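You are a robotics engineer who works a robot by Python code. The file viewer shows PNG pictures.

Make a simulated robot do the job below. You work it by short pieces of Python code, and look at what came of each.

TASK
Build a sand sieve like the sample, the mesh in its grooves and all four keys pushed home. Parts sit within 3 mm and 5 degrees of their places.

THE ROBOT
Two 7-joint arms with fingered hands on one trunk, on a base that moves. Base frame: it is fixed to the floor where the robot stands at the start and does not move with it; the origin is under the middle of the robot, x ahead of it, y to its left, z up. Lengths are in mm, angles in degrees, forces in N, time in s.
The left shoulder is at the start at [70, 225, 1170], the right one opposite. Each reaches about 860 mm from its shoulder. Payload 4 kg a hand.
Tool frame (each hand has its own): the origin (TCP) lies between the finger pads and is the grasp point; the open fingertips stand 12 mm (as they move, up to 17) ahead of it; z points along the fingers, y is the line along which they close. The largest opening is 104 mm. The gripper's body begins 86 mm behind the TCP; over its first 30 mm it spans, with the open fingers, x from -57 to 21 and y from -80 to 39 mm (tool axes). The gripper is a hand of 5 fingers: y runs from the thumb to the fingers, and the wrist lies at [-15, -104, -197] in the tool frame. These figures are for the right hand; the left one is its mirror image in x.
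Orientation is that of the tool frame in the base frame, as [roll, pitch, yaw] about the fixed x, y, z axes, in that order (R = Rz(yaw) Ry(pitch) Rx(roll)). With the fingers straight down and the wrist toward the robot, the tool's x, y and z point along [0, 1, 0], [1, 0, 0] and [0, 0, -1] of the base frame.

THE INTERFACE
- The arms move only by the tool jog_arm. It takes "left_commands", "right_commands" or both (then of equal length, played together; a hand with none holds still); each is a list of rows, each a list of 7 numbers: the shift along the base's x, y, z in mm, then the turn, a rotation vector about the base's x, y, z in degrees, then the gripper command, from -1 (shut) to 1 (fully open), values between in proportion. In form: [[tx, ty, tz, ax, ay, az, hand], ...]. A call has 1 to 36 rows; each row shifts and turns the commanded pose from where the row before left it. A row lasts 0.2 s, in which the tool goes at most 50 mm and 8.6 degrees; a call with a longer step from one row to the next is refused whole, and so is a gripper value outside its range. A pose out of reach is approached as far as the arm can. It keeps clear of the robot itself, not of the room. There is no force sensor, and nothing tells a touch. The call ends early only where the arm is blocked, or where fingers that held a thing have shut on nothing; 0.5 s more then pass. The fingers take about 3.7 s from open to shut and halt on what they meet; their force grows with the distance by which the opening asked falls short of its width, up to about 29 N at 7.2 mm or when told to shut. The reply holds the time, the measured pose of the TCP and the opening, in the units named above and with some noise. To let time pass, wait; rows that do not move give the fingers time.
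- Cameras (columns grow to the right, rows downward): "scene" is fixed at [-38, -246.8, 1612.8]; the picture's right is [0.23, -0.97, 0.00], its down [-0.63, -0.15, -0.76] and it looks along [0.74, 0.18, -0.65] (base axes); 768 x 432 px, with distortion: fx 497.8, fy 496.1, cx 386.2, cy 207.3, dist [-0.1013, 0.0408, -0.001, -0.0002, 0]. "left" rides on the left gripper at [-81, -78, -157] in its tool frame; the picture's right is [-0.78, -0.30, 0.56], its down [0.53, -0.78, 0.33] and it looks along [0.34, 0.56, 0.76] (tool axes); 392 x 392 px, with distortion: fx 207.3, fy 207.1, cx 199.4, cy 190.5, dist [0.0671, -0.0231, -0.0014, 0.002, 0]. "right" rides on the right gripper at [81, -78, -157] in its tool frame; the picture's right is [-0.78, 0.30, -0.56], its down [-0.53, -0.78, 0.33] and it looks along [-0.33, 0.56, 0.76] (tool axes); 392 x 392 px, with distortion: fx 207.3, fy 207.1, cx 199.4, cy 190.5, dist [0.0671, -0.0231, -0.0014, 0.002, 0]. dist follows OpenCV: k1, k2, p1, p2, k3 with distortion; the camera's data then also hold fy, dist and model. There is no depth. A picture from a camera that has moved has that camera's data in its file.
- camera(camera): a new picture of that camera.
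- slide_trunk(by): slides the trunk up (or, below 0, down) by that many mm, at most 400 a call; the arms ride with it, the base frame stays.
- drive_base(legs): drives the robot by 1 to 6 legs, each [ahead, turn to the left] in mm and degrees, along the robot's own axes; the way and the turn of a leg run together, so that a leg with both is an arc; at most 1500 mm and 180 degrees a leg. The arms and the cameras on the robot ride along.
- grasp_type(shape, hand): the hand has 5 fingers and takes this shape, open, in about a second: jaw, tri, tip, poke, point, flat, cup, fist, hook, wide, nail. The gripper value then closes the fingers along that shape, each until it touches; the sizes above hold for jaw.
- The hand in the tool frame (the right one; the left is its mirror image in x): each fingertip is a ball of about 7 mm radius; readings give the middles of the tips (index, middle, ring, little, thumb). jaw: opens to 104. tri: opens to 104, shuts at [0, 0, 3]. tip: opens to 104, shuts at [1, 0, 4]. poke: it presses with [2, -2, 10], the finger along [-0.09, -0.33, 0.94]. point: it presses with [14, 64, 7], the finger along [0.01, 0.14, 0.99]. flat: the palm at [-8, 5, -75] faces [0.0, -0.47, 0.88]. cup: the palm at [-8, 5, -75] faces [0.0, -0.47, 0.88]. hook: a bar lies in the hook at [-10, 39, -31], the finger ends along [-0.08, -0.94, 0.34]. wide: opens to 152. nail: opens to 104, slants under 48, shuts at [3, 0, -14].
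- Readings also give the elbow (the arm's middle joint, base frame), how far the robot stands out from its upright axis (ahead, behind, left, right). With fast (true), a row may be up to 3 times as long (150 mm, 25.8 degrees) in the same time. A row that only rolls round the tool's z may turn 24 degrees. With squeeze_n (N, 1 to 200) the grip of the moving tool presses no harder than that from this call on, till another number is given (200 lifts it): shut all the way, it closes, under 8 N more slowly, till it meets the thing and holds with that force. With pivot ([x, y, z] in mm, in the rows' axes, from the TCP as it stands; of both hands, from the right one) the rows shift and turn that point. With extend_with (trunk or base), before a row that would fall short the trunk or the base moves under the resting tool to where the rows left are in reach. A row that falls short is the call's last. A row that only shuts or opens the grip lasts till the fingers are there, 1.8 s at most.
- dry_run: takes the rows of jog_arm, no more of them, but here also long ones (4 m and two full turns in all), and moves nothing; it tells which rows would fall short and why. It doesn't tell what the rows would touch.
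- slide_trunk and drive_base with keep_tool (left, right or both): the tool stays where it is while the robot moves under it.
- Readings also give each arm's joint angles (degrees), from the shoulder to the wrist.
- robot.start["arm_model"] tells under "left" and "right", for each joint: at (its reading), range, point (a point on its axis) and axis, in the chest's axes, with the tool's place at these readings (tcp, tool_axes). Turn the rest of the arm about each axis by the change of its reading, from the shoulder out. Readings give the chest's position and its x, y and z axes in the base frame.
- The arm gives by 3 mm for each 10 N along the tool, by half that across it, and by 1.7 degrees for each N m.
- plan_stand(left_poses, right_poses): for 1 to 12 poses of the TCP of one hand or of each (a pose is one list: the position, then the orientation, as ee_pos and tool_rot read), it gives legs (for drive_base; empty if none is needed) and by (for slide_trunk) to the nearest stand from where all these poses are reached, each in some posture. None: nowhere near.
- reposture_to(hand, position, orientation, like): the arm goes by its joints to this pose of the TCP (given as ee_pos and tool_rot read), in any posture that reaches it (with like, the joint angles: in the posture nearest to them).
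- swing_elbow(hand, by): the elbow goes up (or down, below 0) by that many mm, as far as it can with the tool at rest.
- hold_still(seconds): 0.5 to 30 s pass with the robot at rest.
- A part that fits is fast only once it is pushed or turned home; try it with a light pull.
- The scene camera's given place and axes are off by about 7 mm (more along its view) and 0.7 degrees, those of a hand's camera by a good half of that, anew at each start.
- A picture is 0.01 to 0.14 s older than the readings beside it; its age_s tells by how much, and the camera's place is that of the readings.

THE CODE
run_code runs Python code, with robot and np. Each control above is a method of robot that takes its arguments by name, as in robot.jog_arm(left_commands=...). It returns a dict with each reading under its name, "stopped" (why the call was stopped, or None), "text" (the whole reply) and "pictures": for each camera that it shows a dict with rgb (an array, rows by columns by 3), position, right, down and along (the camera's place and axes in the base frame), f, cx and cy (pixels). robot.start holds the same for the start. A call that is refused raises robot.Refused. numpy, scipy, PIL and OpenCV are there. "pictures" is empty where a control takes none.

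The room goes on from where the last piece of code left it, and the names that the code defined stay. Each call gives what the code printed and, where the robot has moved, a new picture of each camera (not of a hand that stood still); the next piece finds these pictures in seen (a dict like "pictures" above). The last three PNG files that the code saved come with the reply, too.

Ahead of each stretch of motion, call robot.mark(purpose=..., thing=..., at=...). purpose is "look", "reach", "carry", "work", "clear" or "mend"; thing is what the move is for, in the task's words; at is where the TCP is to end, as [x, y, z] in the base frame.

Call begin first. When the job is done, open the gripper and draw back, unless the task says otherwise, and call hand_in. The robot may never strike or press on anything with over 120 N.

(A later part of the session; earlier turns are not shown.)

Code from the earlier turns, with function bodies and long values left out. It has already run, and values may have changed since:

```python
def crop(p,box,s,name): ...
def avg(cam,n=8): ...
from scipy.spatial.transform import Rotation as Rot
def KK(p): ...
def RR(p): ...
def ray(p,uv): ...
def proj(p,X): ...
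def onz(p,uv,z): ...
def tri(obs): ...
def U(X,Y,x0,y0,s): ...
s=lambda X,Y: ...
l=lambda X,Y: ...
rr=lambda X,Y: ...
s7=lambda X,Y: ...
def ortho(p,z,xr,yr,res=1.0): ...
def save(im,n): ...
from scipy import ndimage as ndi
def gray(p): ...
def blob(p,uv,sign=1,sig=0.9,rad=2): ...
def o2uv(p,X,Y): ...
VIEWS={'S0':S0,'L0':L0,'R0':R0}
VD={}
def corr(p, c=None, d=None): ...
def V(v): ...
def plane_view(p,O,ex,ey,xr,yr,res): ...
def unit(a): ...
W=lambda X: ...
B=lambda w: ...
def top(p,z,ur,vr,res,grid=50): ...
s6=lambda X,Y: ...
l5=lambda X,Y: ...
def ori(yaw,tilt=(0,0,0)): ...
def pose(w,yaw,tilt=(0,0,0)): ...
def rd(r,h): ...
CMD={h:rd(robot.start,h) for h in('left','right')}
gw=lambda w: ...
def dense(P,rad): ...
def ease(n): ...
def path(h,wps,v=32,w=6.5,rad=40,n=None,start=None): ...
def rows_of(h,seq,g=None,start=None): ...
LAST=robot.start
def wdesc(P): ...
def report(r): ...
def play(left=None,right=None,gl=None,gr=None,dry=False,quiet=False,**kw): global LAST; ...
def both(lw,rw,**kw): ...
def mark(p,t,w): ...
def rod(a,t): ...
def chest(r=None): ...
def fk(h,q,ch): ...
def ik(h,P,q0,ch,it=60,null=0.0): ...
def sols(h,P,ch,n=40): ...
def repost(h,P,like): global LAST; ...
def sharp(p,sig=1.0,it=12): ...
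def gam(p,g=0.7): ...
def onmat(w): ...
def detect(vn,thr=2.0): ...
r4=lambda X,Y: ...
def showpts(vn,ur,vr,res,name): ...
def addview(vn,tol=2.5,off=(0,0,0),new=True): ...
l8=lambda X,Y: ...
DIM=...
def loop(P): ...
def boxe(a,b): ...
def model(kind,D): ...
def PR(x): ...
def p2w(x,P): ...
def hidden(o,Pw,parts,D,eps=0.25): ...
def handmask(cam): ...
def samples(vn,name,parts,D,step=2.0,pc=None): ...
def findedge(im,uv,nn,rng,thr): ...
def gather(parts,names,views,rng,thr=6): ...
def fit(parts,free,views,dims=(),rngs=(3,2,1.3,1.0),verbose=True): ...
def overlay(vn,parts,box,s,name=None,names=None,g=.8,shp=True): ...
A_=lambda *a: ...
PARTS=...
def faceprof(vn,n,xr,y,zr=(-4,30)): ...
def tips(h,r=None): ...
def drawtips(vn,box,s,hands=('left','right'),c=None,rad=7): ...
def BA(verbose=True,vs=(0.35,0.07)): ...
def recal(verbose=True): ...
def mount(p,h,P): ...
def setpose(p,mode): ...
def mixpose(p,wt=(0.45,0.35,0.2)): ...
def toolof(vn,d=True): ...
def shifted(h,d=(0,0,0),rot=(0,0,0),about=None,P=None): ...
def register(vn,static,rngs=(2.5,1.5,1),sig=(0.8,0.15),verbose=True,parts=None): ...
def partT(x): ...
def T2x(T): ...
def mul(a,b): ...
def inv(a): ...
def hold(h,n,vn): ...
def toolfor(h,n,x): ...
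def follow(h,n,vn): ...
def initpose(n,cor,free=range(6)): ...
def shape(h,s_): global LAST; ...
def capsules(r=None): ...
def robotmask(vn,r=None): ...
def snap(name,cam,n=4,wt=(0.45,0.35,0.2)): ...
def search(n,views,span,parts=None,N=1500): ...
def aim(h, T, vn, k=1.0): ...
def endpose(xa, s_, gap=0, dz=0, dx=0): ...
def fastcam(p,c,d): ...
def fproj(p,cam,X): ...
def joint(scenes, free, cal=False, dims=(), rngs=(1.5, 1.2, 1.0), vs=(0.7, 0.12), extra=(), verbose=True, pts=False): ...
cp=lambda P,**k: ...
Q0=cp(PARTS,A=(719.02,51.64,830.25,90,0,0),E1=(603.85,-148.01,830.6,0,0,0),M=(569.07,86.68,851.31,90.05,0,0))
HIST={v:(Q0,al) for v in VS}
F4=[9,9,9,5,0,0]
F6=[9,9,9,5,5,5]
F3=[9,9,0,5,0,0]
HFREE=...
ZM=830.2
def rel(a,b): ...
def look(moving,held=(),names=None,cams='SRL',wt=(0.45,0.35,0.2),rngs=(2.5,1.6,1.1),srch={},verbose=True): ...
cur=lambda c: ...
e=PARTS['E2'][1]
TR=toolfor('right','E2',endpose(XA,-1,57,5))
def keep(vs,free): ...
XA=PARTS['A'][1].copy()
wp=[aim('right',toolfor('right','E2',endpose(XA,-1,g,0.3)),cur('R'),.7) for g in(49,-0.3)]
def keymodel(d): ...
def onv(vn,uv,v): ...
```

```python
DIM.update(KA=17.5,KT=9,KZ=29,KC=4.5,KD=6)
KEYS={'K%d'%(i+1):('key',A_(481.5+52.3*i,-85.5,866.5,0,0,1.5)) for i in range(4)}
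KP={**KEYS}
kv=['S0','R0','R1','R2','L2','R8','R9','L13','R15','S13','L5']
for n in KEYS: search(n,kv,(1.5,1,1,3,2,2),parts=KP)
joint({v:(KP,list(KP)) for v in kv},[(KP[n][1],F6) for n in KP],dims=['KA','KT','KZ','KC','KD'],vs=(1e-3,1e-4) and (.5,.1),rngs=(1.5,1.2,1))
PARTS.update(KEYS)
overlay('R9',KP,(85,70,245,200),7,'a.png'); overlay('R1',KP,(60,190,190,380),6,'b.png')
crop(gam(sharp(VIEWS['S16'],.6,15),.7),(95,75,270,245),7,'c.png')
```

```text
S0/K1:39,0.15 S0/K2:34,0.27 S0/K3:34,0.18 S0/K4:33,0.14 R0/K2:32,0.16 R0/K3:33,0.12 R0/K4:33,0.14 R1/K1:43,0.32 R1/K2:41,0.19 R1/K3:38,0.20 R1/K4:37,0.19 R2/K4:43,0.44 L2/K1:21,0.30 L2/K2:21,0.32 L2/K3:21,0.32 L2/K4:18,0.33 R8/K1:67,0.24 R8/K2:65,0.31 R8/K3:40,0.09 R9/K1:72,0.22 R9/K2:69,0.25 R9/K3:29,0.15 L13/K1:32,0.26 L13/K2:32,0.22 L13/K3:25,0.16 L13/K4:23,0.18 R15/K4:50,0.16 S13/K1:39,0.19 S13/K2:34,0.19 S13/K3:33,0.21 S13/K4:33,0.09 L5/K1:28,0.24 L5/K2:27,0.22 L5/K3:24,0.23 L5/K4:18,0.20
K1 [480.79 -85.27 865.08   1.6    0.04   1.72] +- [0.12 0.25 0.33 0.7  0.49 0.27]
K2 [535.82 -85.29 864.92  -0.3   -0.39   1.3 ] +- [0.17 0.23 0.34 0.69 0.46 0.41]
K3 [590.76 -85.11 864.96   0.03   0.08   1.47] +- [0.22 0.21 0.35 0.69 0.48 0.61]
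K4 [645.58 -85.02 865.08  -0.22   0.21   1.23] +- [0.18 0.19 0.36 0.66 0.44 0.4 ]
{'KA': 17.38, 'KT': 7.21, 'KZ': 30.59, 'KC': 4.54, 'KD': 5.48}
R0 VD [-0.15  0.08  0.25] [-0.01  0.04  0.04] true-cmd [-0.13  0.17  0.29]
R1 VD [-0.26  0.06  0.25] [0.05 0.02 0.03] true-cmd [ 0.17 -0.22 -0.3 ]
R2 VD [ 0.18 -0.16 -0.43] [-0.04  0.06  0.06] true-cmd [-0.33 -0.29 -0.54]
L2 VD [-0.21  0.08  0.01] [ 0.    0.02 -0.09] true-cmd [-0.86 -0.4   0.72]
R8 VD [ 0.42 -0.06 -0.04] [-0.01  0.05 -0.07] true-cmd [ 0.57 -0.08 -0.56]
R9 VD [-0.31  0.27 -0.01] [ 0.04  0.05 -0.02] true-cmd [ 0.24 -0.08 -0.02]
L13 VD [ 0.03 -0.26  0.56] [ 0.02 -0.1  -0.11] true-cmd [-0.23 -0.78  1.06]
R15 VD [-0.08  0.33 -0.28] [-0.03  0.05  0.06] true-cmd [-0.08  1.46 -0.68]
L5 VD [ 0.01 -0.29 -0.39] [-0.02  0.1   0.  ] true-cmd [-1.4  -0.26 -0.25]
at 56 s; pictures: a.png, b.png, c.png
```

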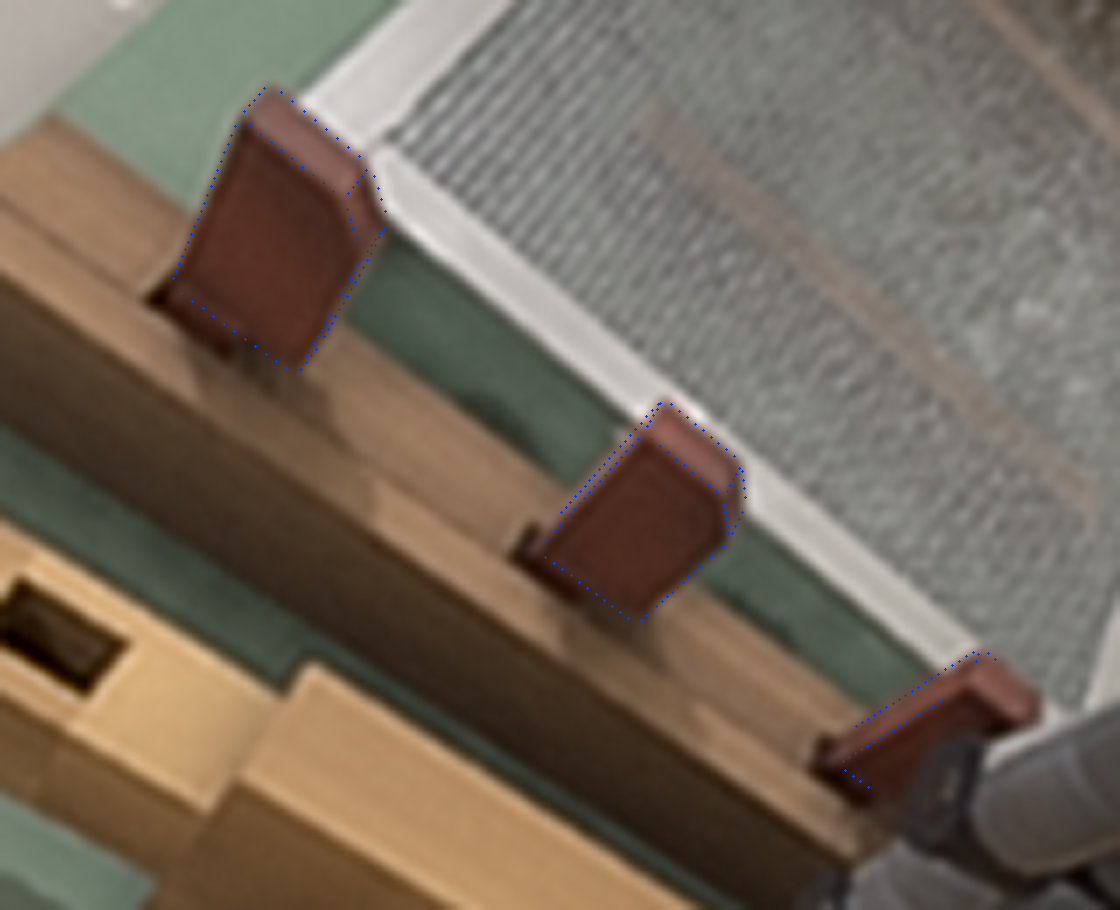

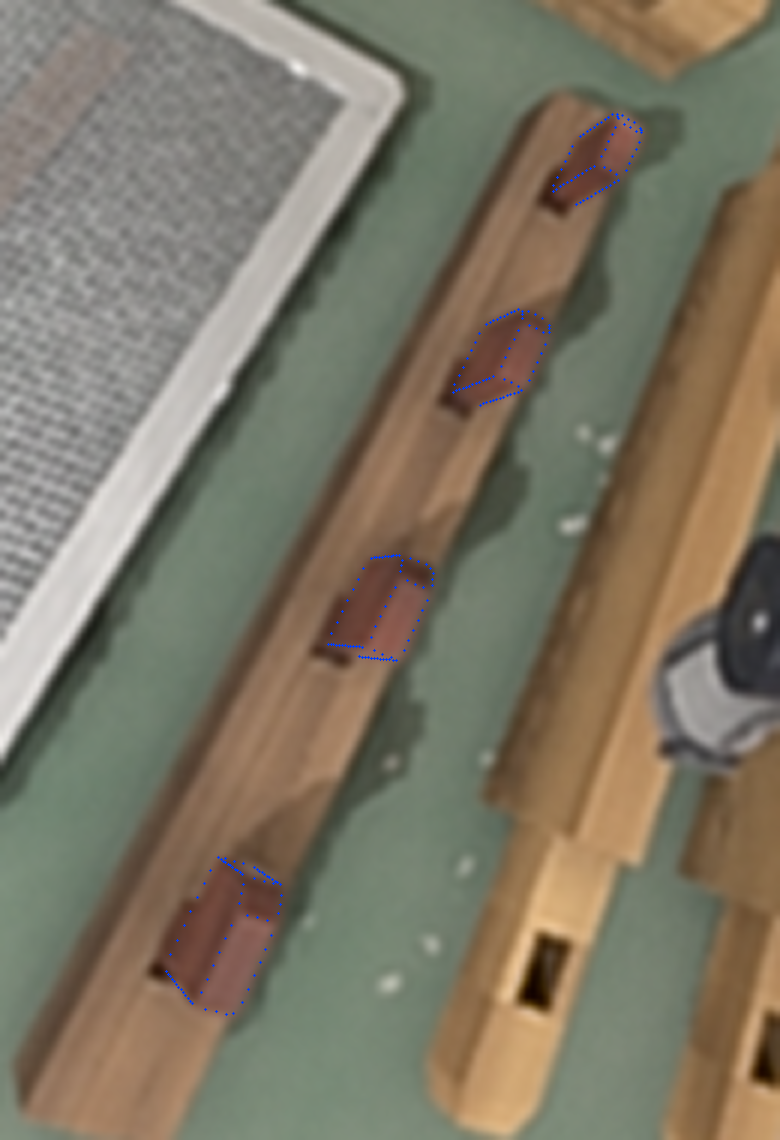

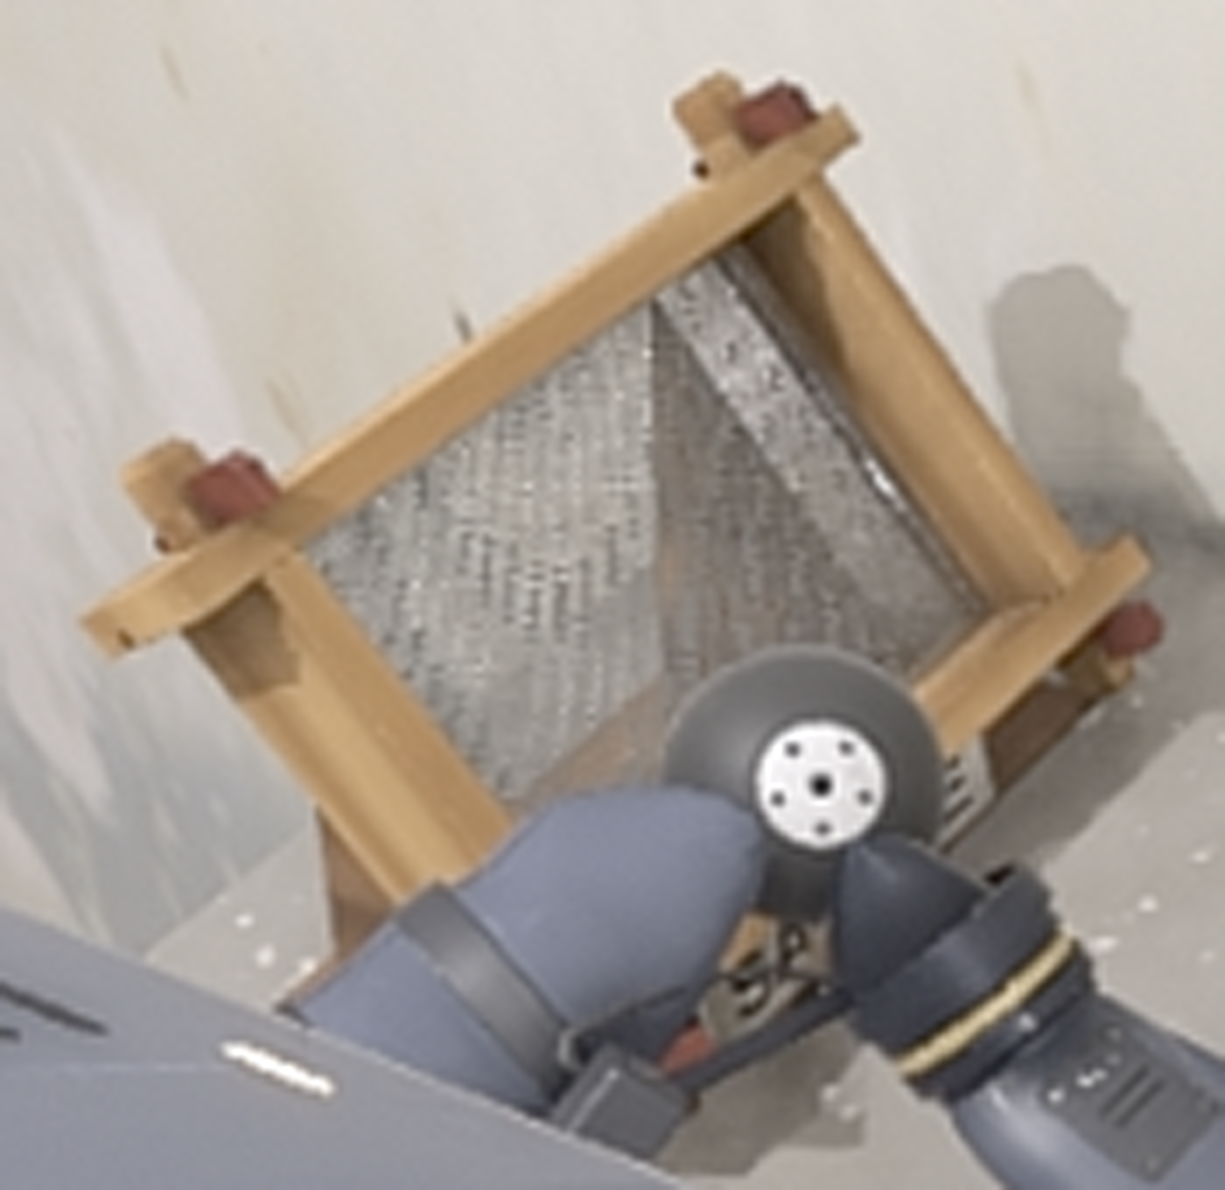

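```python
DIM.update(KG=1.0)
_model=model
def subparts(kind,D):
    # frame of the first side (A): +y toward the inside
    t=D['T']/2; S=[('side',A_(0,0,0,0,0,0))]
    for s_ in(1,-1): S+=[('end',A_(s_*D['MS'],t+D['LB'],0,90*s_,0,0)),('key',A_(s_*D['MS'],-t-.2,D['T1']+D['KG'],-90,0,0))]
    if kind=='sieve':
        y=2*(t+D['LB']); S+=[('side',A_(0,y,0,180,0,0))]+[('key',A_(s_*D['MS'],y+t+.2,D['T1']+D['KG'],90,0,0)) for s_ in(1,-1)]
    return S
def model(kind,D):
    if kind not in('U','sieve'): return _model(kind,D)
    E=[];Bx=[]
    for k,x in subparts(kind,D):
        e,b=_model(k,D); E.append(p2w(x,e)); b=p2w(x,b); Bx.append(np.stack([b.min(1),b.max(1)],1))
    return np.concatenate(E),np.concatenate(Bx)
PARTS['SMP']=('sieve',A_(690,520,850,0,55,0)); d=type('d',(),DIM); Y=2*(8+d.LB)
s7=lambda X,Y_:U(X,Y_,95,75,7); l10=lambda X,Y_:U(X,Y_,150,285,10)
initpose('SMP',[('S16',(d.L,-8,d.H),s7(1150,568)),('S16',(d.L,8,d.H),s7(1135,533)),('S16',(d.L,Y+8,d.H),s7(840,102)),('S16',(-d.L,Y+8,0),s7(80,622)),('S16',(-d.L,Y-8,0),s7(112,658)),('L2',(-d.L,8,0),l10(892,810)),('L2',(-d.L,-8,0),l10(920,708)),('L2',(-d.L,-8,d.H),l10(755,283))])
SP={'SMP':PARTS.pop('SMP')}
sv=['S16','L2','R8']; vd={v:VD[v].copy() for v in sv[1:]}
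joint({v:(SP,['SMP']) for v in sv},[(SP['SMP'][1],F6)],dims=['KG'],rngs=(2,1.5,1.2,1)); VD.update(vd)
overlay('S16',SP,(95,75,270,245),7,'a.png'); overlay('L2',SP,(60,280,260,392),6,'b.png')
```

```text
init SMP [690.3 539.  862.1   1.3  60.1   1.2]
S16/SMP:461,0.27 L2/SMP:311,0.18 R8/SMP:213,0.29
SMP [689.77 539.29 862.9    1.44  60.08   1.48] +- [0.19 0.21 0.16 0.04 0.09 0.06]
{'KG': -0.92}
L2 VD [-0.09 -0.03  0.1 ] [ 0.02  0.04 -0.1 ] true-cmd [-0.79 -0.48  0.76]
R8 VD [ 0.48 -0.26 -0.12] [ 0.03  0.07 -0.08] true-cmd [ 0.6  -0.19 -0.61]
at 56 s; pictures: a.png, b.png
```

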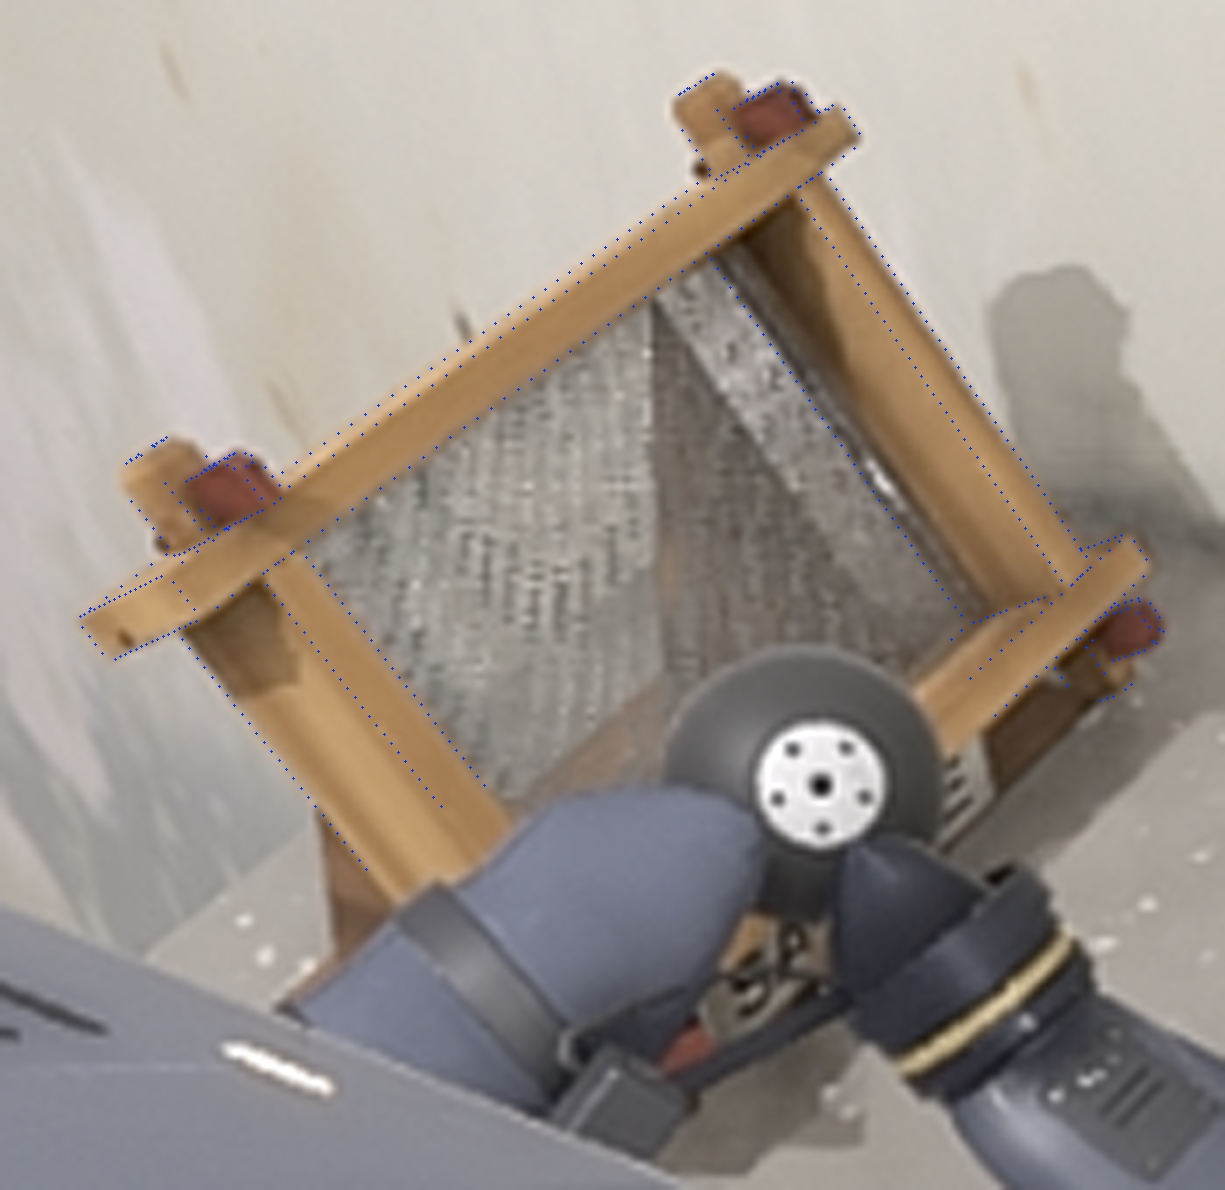

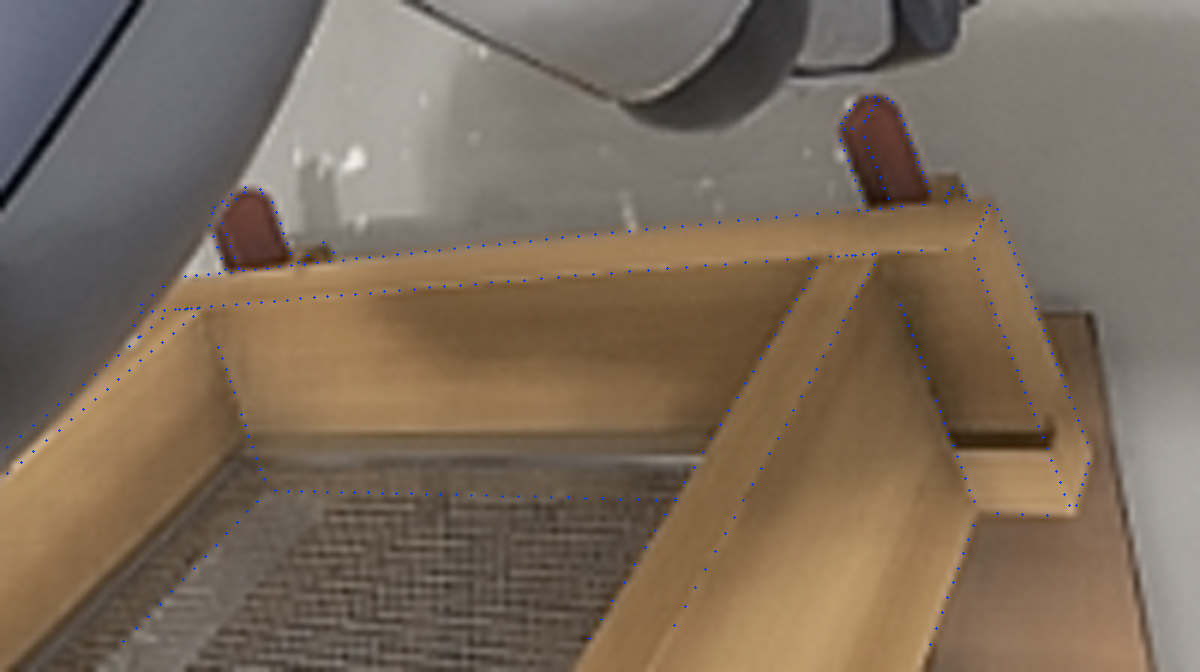

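```python
DIM['KG']=-0.5
PARTS['SMP']=SP['SMP']; zs,im,g=faceprof('L2','SMP',(-155,-142),8); print(g); print([(z,int(i)) for z,i in zip(zs[::4],im[::4])]); PARTS.pop('SMP')
ax=-PR(PARTS['A'][1])[:,1]; ax[2]=0
play(right=[shifted('right',ax*1.8)]*2,quiet=True)
mark('clear','second end and side',(540,-330,990))
play(left=[CMD['left']],right=[CMD['right']],gl=gw(31),gr=gw(31),quiet=True)
m=both([shifted('left',(0,0,55)),pose((492,190,945),-90)],[shifted('right',(0,0,70)),pose((660,-60,960),0),pose((540,-330,990),5)],rad=30)
play(**m,quiet=True)
k=PARTS['K1'][1]; G=p2w(k,(8.5,0,22.5))
mark('reach','first key',G+[0,0,3])
shape('left','tip')
play(left=path('left',[pose((G[0],G[1],940),-90),pose((G[0],G[1],915),-90)],n=14,rad=20),gl=gw(24)); print(LAST['left_fingertips'])
look({'A':F3,'E1':F3,'E2':F6,'M':F3}); print(rel('A','E2'),rel('A','E1'))
overlay(cur('L'),PARTS,(0,100,392,392),3,'a.png'); overlay(cur('S'),PARTS,(230,170,530,400),4,'b.png')
```

```text
(np.float64(18.75), np.float64(17.0), np.float64(14.5))
[(np.float64(30.0), 58), (np.float64(29.0), 58), (np.float64(28.0), 59), (np.float64(27.0), 59), (np.float64(26.0), 60), (np.float64(25.0), 61), (np.float64(24.0), 62), (np.float64(23.0), 63), (np.float64(22.0), 63), (np.float64(21.0), 66), (np.float64(20.0), 65), (np.float64(19.0), 55), (np.float64(18.0), 35), (np.float64(17.0), 24), (np.float64(16.0), 26), (np.float64(15.0), 43), (np.float64(14.0), 84), (np.float64(13.0), 106), (np.float64(12.0), 109), (np.float64(11.0), 108), (np.float64(10.0), 112), (np.float64(9.0), 114), (np.float64(8.0), 116), (np.float64(7.0), 119), (np.float64(6.0), 121), (np.float64(5.0), 123), (np.float64(4.0), 123), (np.float64(3.0), 122), (np.float64(2.0), 124), (np.float64(1.0), 114), (np.float64(0.0), 91), (np.float64(-1.0), 71), (np.float64(-2.0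), 70), (np.float64(-3.0), 72)]
88.9 [[-0.7, 57.3, 2.1], [8.7, -2.7, -42.8], [25.6, -6.2, -55.1], [36.1, -7.8, -62.2], [-0.4, -57.6, 1.3]]
t 66.6 stopped: None
  left [489.3 -86.3 915.4] -90.0 [-0.1, -0.2] err [-0.6 -1.2  0.4] [-0.1 -0.2 -0. ] w 22.4 q [ 62  -2 -62  78  74 -77 -32]
  right [ 540.5 -330.   988.9] 5.1 [0.02, -0.2] err [ 0.5 -0.  -1.1] [ 0.  -0.2  0.1] w 31.5 q [ 113   90 -110  119   69  -62   38]
[[-0.1, 17.7, 4.4], [9.4, -4.4, -46.5], [24.9, -7.5, -56.2], [36.1, -7.8, -62.2], [-0.4, -20.4, 2.7]]
S17/A:44,0.08 S17/B:201,0.12 S17/E1:204,0.17 S17/E2:20,0.19 S17/M:46,0.18 S17/K1:37,0.20 S17/K2:13,0.23 S17/K4:27,0.20 R17/E2:10,0.33 R17/K3:12,0.09 R17/K4:36,0.12 L17/E1:81,0.15 L17/E2:13,0.12 L17/M:75,0.16 L17/K1:57,0.18
A [590.54 215.23 830.33 176.66  -0.28  -0.11] +- [0.28 3.4  1.35]
E1 [454.79 130.17 829.74 -95.28  -0.31  -0.04] +- [0.18 0.12 0.1 ]
E2 [709.77 116.75 832.71  86.39   0.73  -0.92] +- [3.61 0.69 2.13 1.04 0.85 3.32]
M [567.48  81.42 851.5   87.23   0.     0.  ] +- [0.27 0.17 0.15]
R17 VD [-0.3   0.07  0.04] [-0.02 -0.04  0.1 ] true-cmd [ 0.33  0.2  -0.03]
L17 VD [ 0.11 -0.12  0.52] [-0.05 -0.05 -0.05] true-cmd [-0.25 -1.12  0.98]
view 17 vs predicted {'A': [0.1, 0.5, 0.0, 0.4, 0.0, 0.0], 'E1': [0.0, 0.1, 0.0, -0.1, 0.0, 0.0], 'E2': [-0.3, 3.4, -0.1, 1.3, 2.1, -0.7], 'M': [-0.5, -0.5, 0.0, 0.2, 0.0, 0.0]}
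[-124.8   91.4    1.7  -90.3   -1.     0.7] [130.6  92.8  -0.7  88.1   0.   -0.1]
at 67 s; pictures: scene, right, left, a.png, b.png
```

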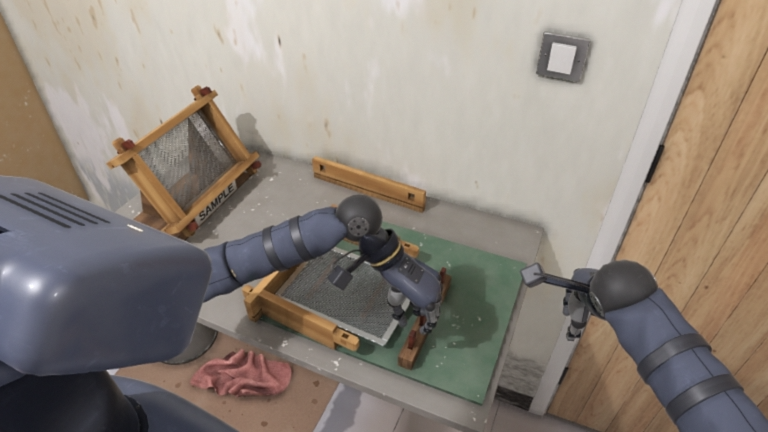

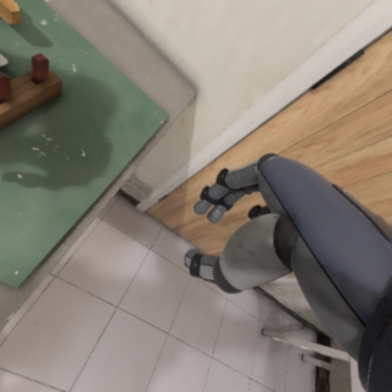

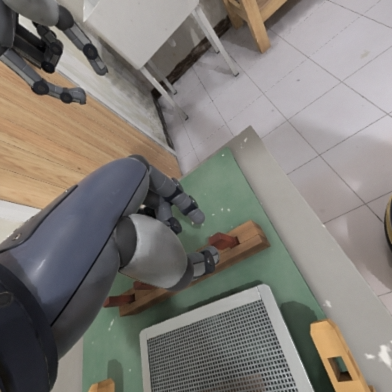

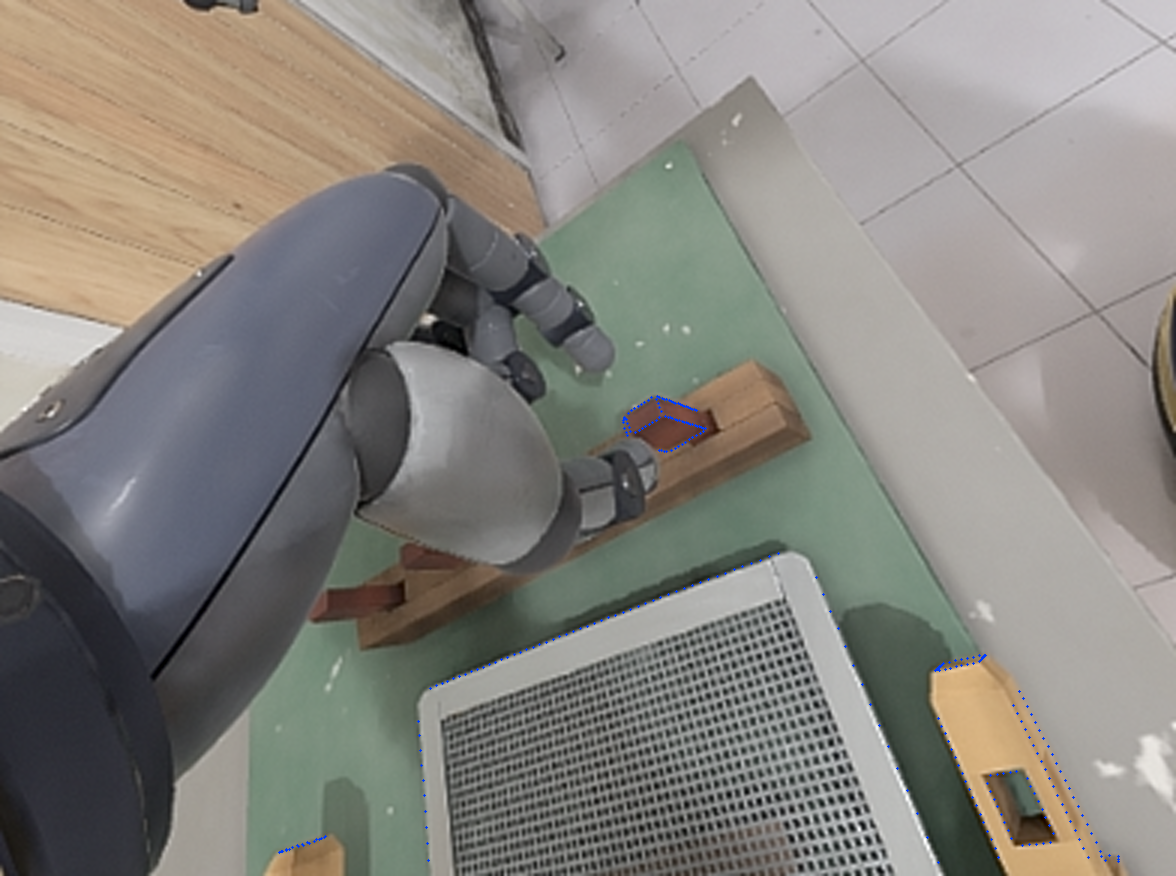

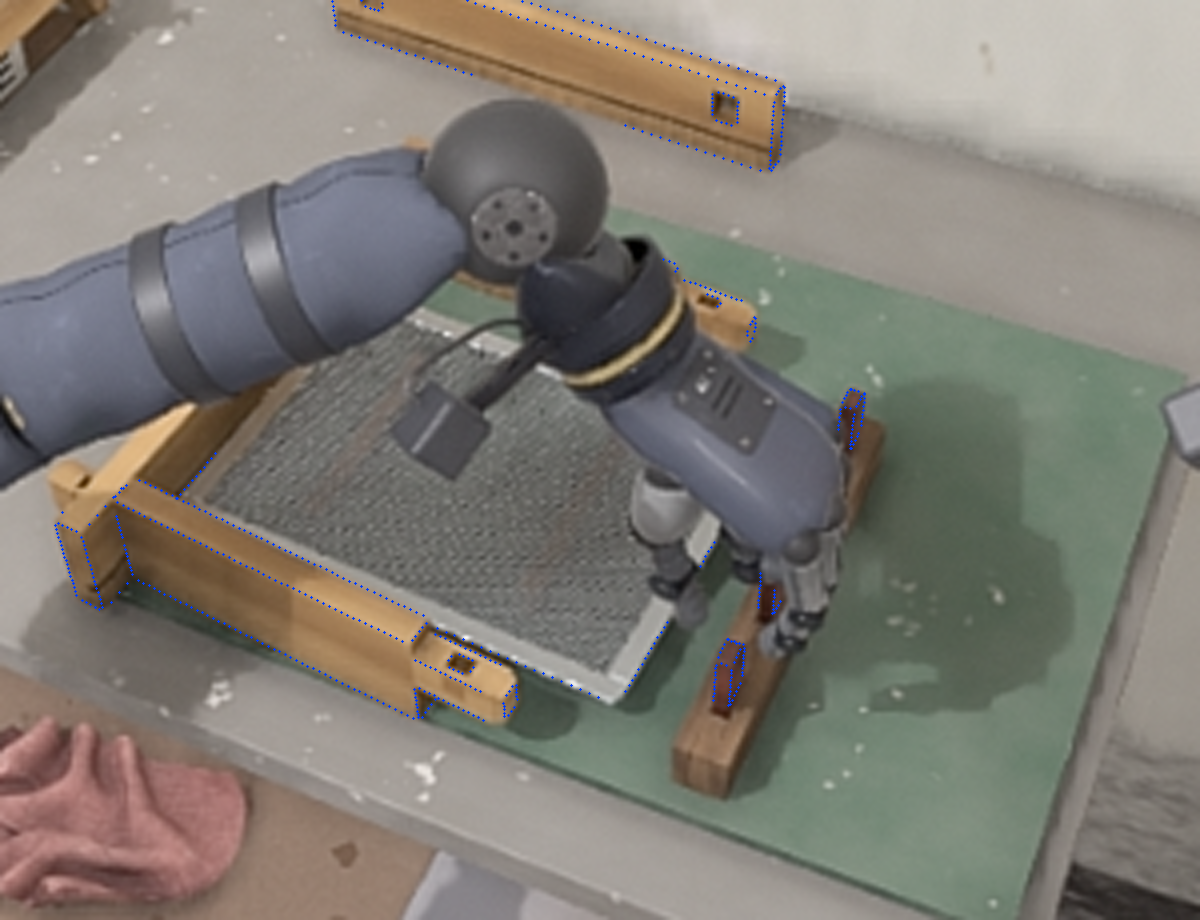

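```python
PARTS['E2'][1][:]=endpose(PARTS['A'][1],-1)
def keygrip(h,n,yaw,off=(-0.2,-1.0,3.5)):
    R=ori(yaw); return (B(p2w(PARTS[n][1],(7.2,0,21)))-R.apply(off),R)
TL=aim('left',keygrip('left','K1',-90),cur('L'),.8)
play(left=path('left',[TL],v=10),gl=gw(19),quiet=True); play(left=[TL],gl=-1,squeeze_n=14); print(LAST['left_fingertips'])
look({'K1':[1,1,.3,3,2,2]},names=['K1','K2','K4','E1','M','B'])
save(drawtips(cur('L'),(160,190,290,300),9,('left',),overlay(cur('L'),PARTS,(160,190,290,300),9)),'a.png'); overlay(cur('S'),PARTS,(380,300,460,380),10,'b.png')
```

```text
t 69.3 stopped: None
  left [487.8 -86.  890.6] -90.0 [-0.1, -0.2] err [-1.3 -0.8  2. ] [-0.2 -0.3 -0. ] w 5.4 q [ 60  -1 -63  77  73 -75 -34]
  right [ 540.5 -330.5  989.6] 5.1 [0.02, -0.2] err [ 0.5 -0.5 -0.4] [ 0.  -0.2  0.1] w 31.5 q [ 113   90 -110  119   69  -62   38]
[[-1.6, 6.5, 4.1], [9.6, -2.1, -52.2], [25.5, -6.8, -59.9], [35.9, -8.0, -64.4], [0.4, -10.1, 2.1]]
S18/K1:16,0.20 S18/K4:25,0.19 S18/E1:187,0.18 S18/M:30,0.11 S18/B:220,0.11 R18/K4:33,0.18 L18/K1:26,0.20 L18/E1:75,0.18 L18/M:71,0.15
K1 [480.45 -84.93 865.21  -1.68   1.29   3.27] +- [0.33 0.29 0.26 1.8  1.08 1.24]
R18 VD [-0.29  0.11 -0.04] [-0.03 -0.02  0.1 ] true-cmd [0.28 0.05 0.11]
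L18 VD [-0.42  0.03  0.67] [-0.03 -0.12 -0.03] true-cmd [-0.62 -0.66  1.76]
view 18 vs predicted {'K1': [-0.3, 0.3, 0.1, -3.3, 1.2, 1.5]}
at 69 s; pictures: scene, left, a.png, b.png
```

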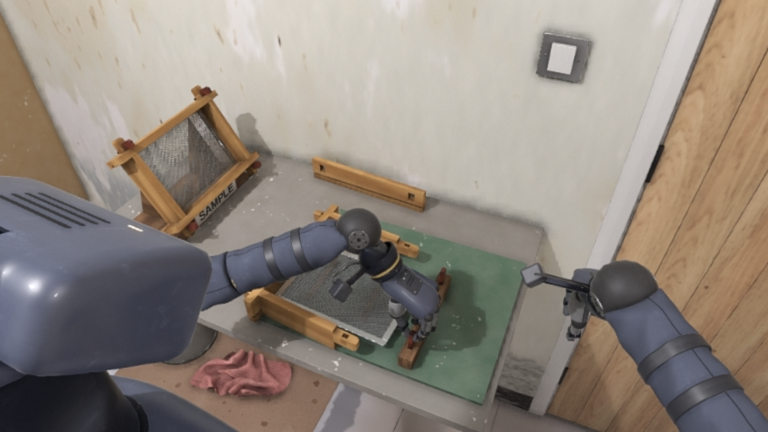

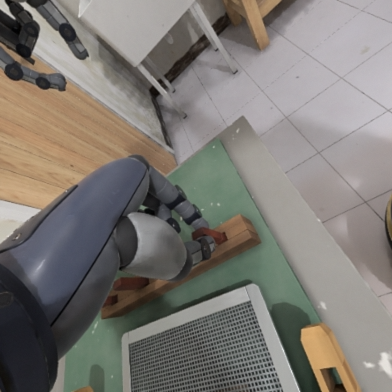

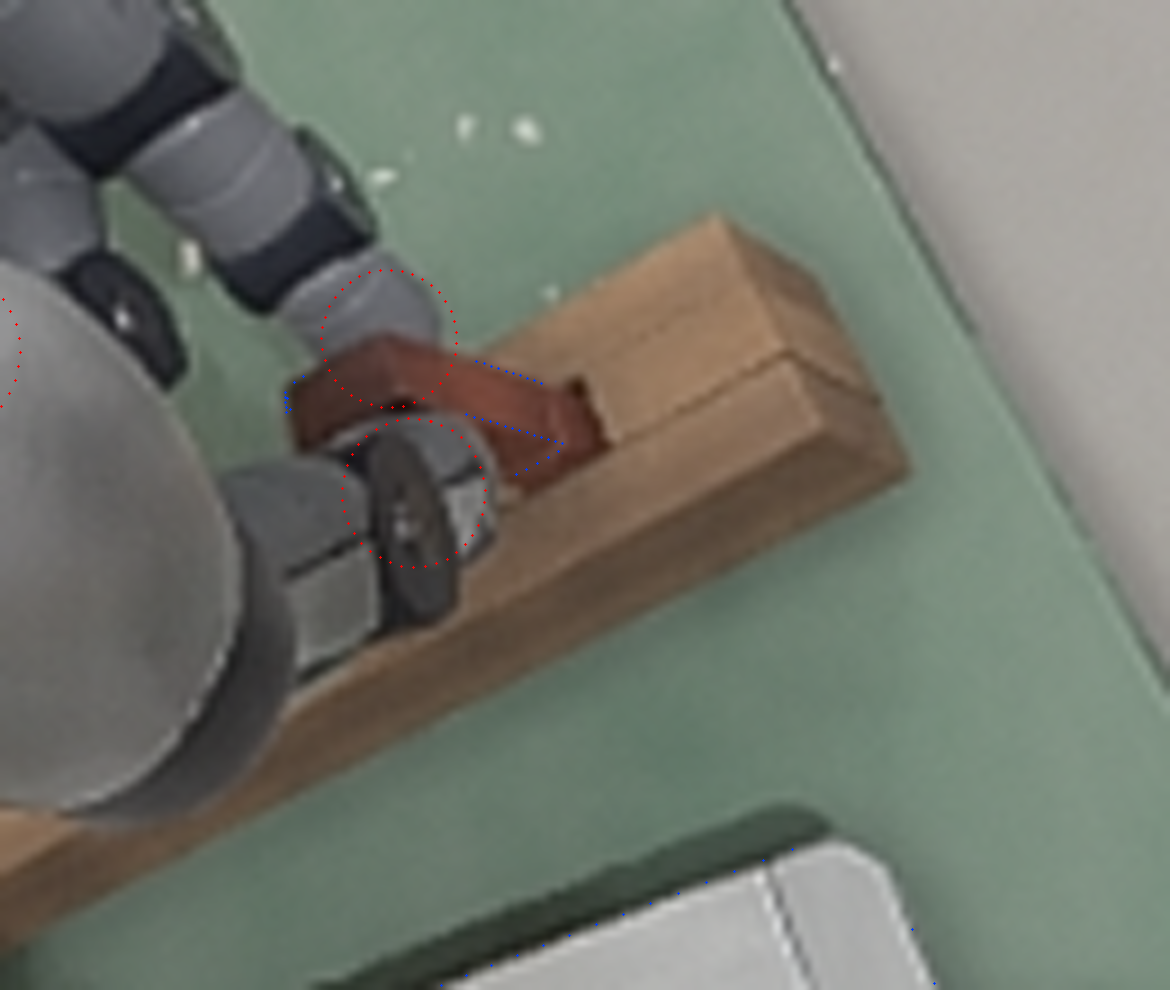

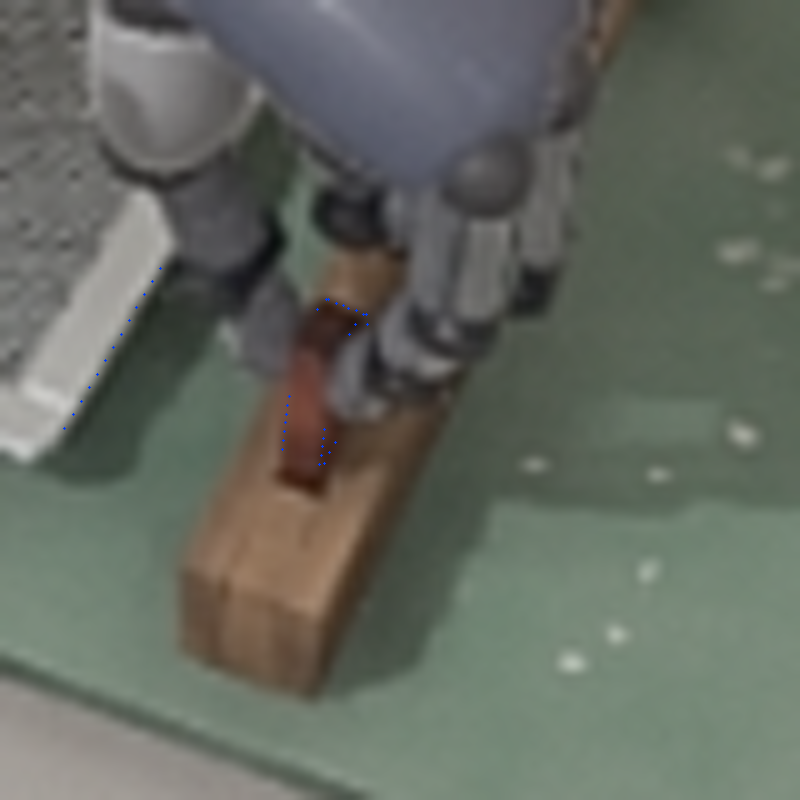

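```python
hold('left','K1',cur('L'))
def keypose(xa,s_,up=0,out=0.3): return T2x(mul(partT(np.array(xa,float)),(A_(s_*DIM['MS'],-DIM['T']/2-out,DIM['T1']+up),Rot.from_euler('z',-90,degrees=True))))
mark('carry','first key',W(toolfor('left','K1',keypose(PARTS['A'][1],-1))[0]))
play(left=path('left',[shifted('left',(1,0,52))],v=12)); print(LAST['left_fingertips'])
look({'K1':[.5,.5,.5,3,3,3]},[('left','K1')],names=['K1','K2','K4','E1','M','B'])
overlay(cur('L'),PARTS,(180,210,260,280),12,'a.png',g=.6); overlay(cur('S'),PARTS,(385,290,455,370),12,'b.png',g=.6)
```

```text
t 71.2 stopped: None
  left [487.3 -86.1 943.4] -90.0 [-0.1, 0.3] err [-2.7 -0.9  2.8] [-0.2  0.2 -0. ] w 5.3 q [ 67  -1 -64  79  79 -77 -30]
  right [ 540.5 -330.5  989.7] 5.1 [0.02, -0.2] err [ 0.5 -0.5 -0.3] [ 0.  -0.2  0.1] w 31.5 q [ 113   90 -110  119   70  -62   38]
[[-1.6, 6.5, 4.1], [8.6, -2.6, -58.4], [25.0, -4.4, -64.9], [36.9, -5.1, -71.4], [0.4, -10.1, 2.1]]
S19/K1:19,0.41 S19/K2:2,0.77 S19/K4:12,0.14 S19/E1:218,0.17 S19/M:78,0.20 S19/B:178,0.13 R19/K4:34,0.14 L19/K1:25,0.11 L19/K2:10,0.25 L19/E1:95,0.16 L19/M:77,0.11
K1 [480.88 -84.89 917.14  -3.35   2.47   4.82] +- [0.3  0.27 0.35 1.6  1.01 1.19]
R19 VD [-0.42  0.03 -0.04] [-0.01 -0.05  0.1 ] true-cmd [0.29 0.02 0.2 ]
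L19 VD [-0.56  0.21  0.85] [-0.04 -0.22 -0.08] true-cmd [-1.22 -0.56  2.65]
view 19 vs predicted {'K1': [0.2, -0.1, 0.2, -1.7, 1.2, 1.2]}
at 71 s; pictures: scene, left, a.png, b.png
```

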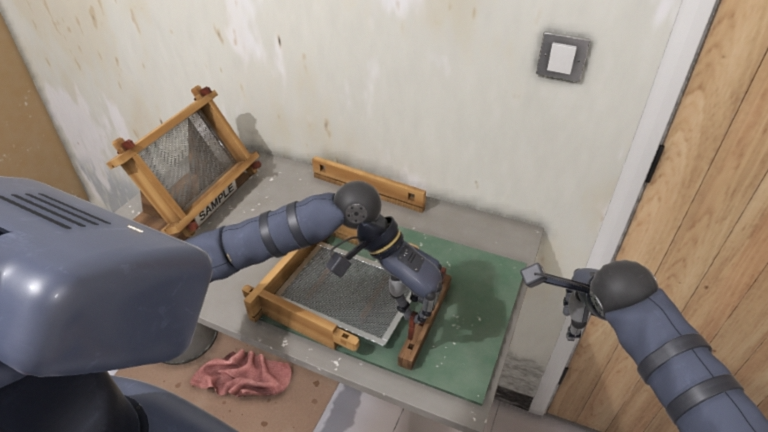

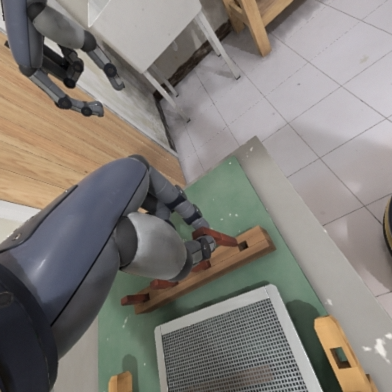

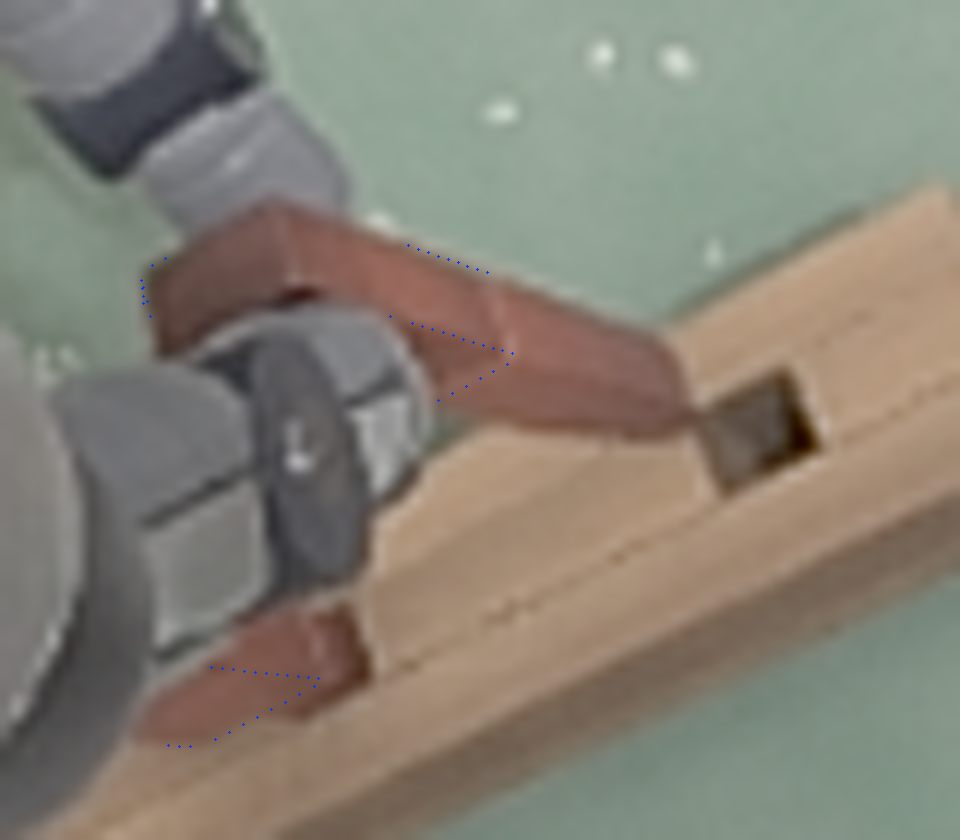

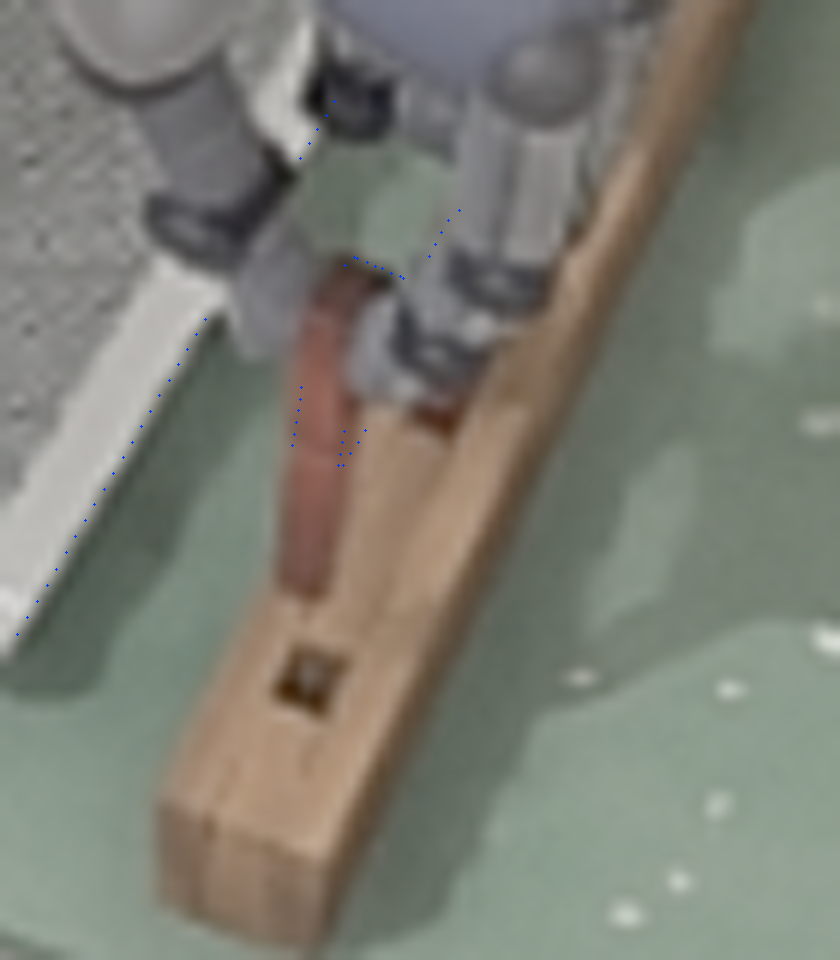

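```python
DIM.update(SL=32,SA=10.5,SB=6)
_model2=model
def model(kind,D):
    if kind!='keyh': return _model2(kind,D)
    E,Bx=_model2('key',D); d=type('d',(),D); t=d.KT/2; X=[]
    for y in(-t,t): X+=[((0,y,0),(0,y,-d.SL+2)),((d.SA,y,0),(d.SB,y,-d.SL+1)),((0,y,-d.SL),(d.SB,y,-d.SL))]
    X+=[((0,-t,-d.SL),(0,t,-d.SL)),((d.SB,-t,-d.SL),(d.SB,t,-d.SL))]
    E=E.copy(); E[0,0,0]=E[5,0,0]=d.SA
    return np.r_[E,np.array(X,float)],np.r_[Bx,A_(((0,-t,-d.SL),(d.SB,t,0)),((0,-t,-d.SL/2),((d.SA+d.SB)/2,t,0)))]
_samples=samples
def samples(vn,name,parts,D,step=2.0,pc=None):
    k,x=parts[name]
    if k not in('keyh','key'): return _samples(vn,name,parts,D,step,pc)
    p=VIEWS[vn]; pc=pc or V(vn); m=p.get('mask'); p['mask']=np.zeros(p['rgb'].shape[:2],np.uint8)
    I,F,uv,nn=_samples(vn,name,parts,D,min(step,1.3),pc)
    if m is None: p.pop('mask')
    else: p['mask']=m
    if len(I)==0: return I,F,uv,nn
    if 'red' not in p: im=p['rgb']; p['red']=ndi.binary_dilation((im[...,0]>1.33*im[...,1])&(im[...,1]<1.32*im[...,2])&(im[...,0]>35),iterations=2)
    ok=p['red'][np.round(uv[:,1]).astype(int),np.round(uv[:,0]).astype(int)]
    E=model(k,D)[0]; P=B(p2w(x,E[I,0]*(1-F)+E[I,1]*F))-pc['position']; L_=np.linalg.norm(P,axis=1); dd=P/L_[:,None]
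    for h in p.get('tips',{}):
        T=toolof(vn) if h==p['cam'] else p['tool'][h]
        for j,dy in((0,1),(4,-1)):
            for s_ in(0,5,10,15,20,26):
                c=T[0]+T[1].apply(p['tips'][h][j]+A_(0,dy*.5,-.87)*s_)-pc['position']; t=dd@c; ok&=~((c@c-t*t<8.3**2)&(t<L_+2))
    return I[ok],F[ok],uv[ok],nn[ok]
PARTS['K1']=('keyh',PARTS['K1'][1])
joint({v:(PARTS,['K1','E1','M']) for v in('L19','S19')},[(PARTS['K1'][1],[.5,.5,.3,3,3,3])],dims=['SL','SA','SB'],rngs=(2,1.5,1.2,1))
overlay(cur('L'),PARTS,(180,210,260,280),12,'a.png',g=.6); overlay(cur('S'),PARTS,(385,290,455,370),12,'b.png',g=.6)
```

```text
L19/K1:147,0.20 L19/E1:95,0.17 L19/M:77,0.14 S19/K1:68,0.37 S19/E1:217,0.17 S19/M:78,0.19
K1 [481.03 -84.76 917.47  -2.05   2.     3.31] +- [0.17 0.14 0.25 1.05 0.29 0.42]
{'SL': 30.91, 'SA': 11.29, 'SB': 6.29}
L19 VD [-0.5   0.32  0.68] [-0.07 -0.22 -0.07] true-cmd [-1.16 -0.5   2.51]
at 71 s; pictures: a.png, b.png
```

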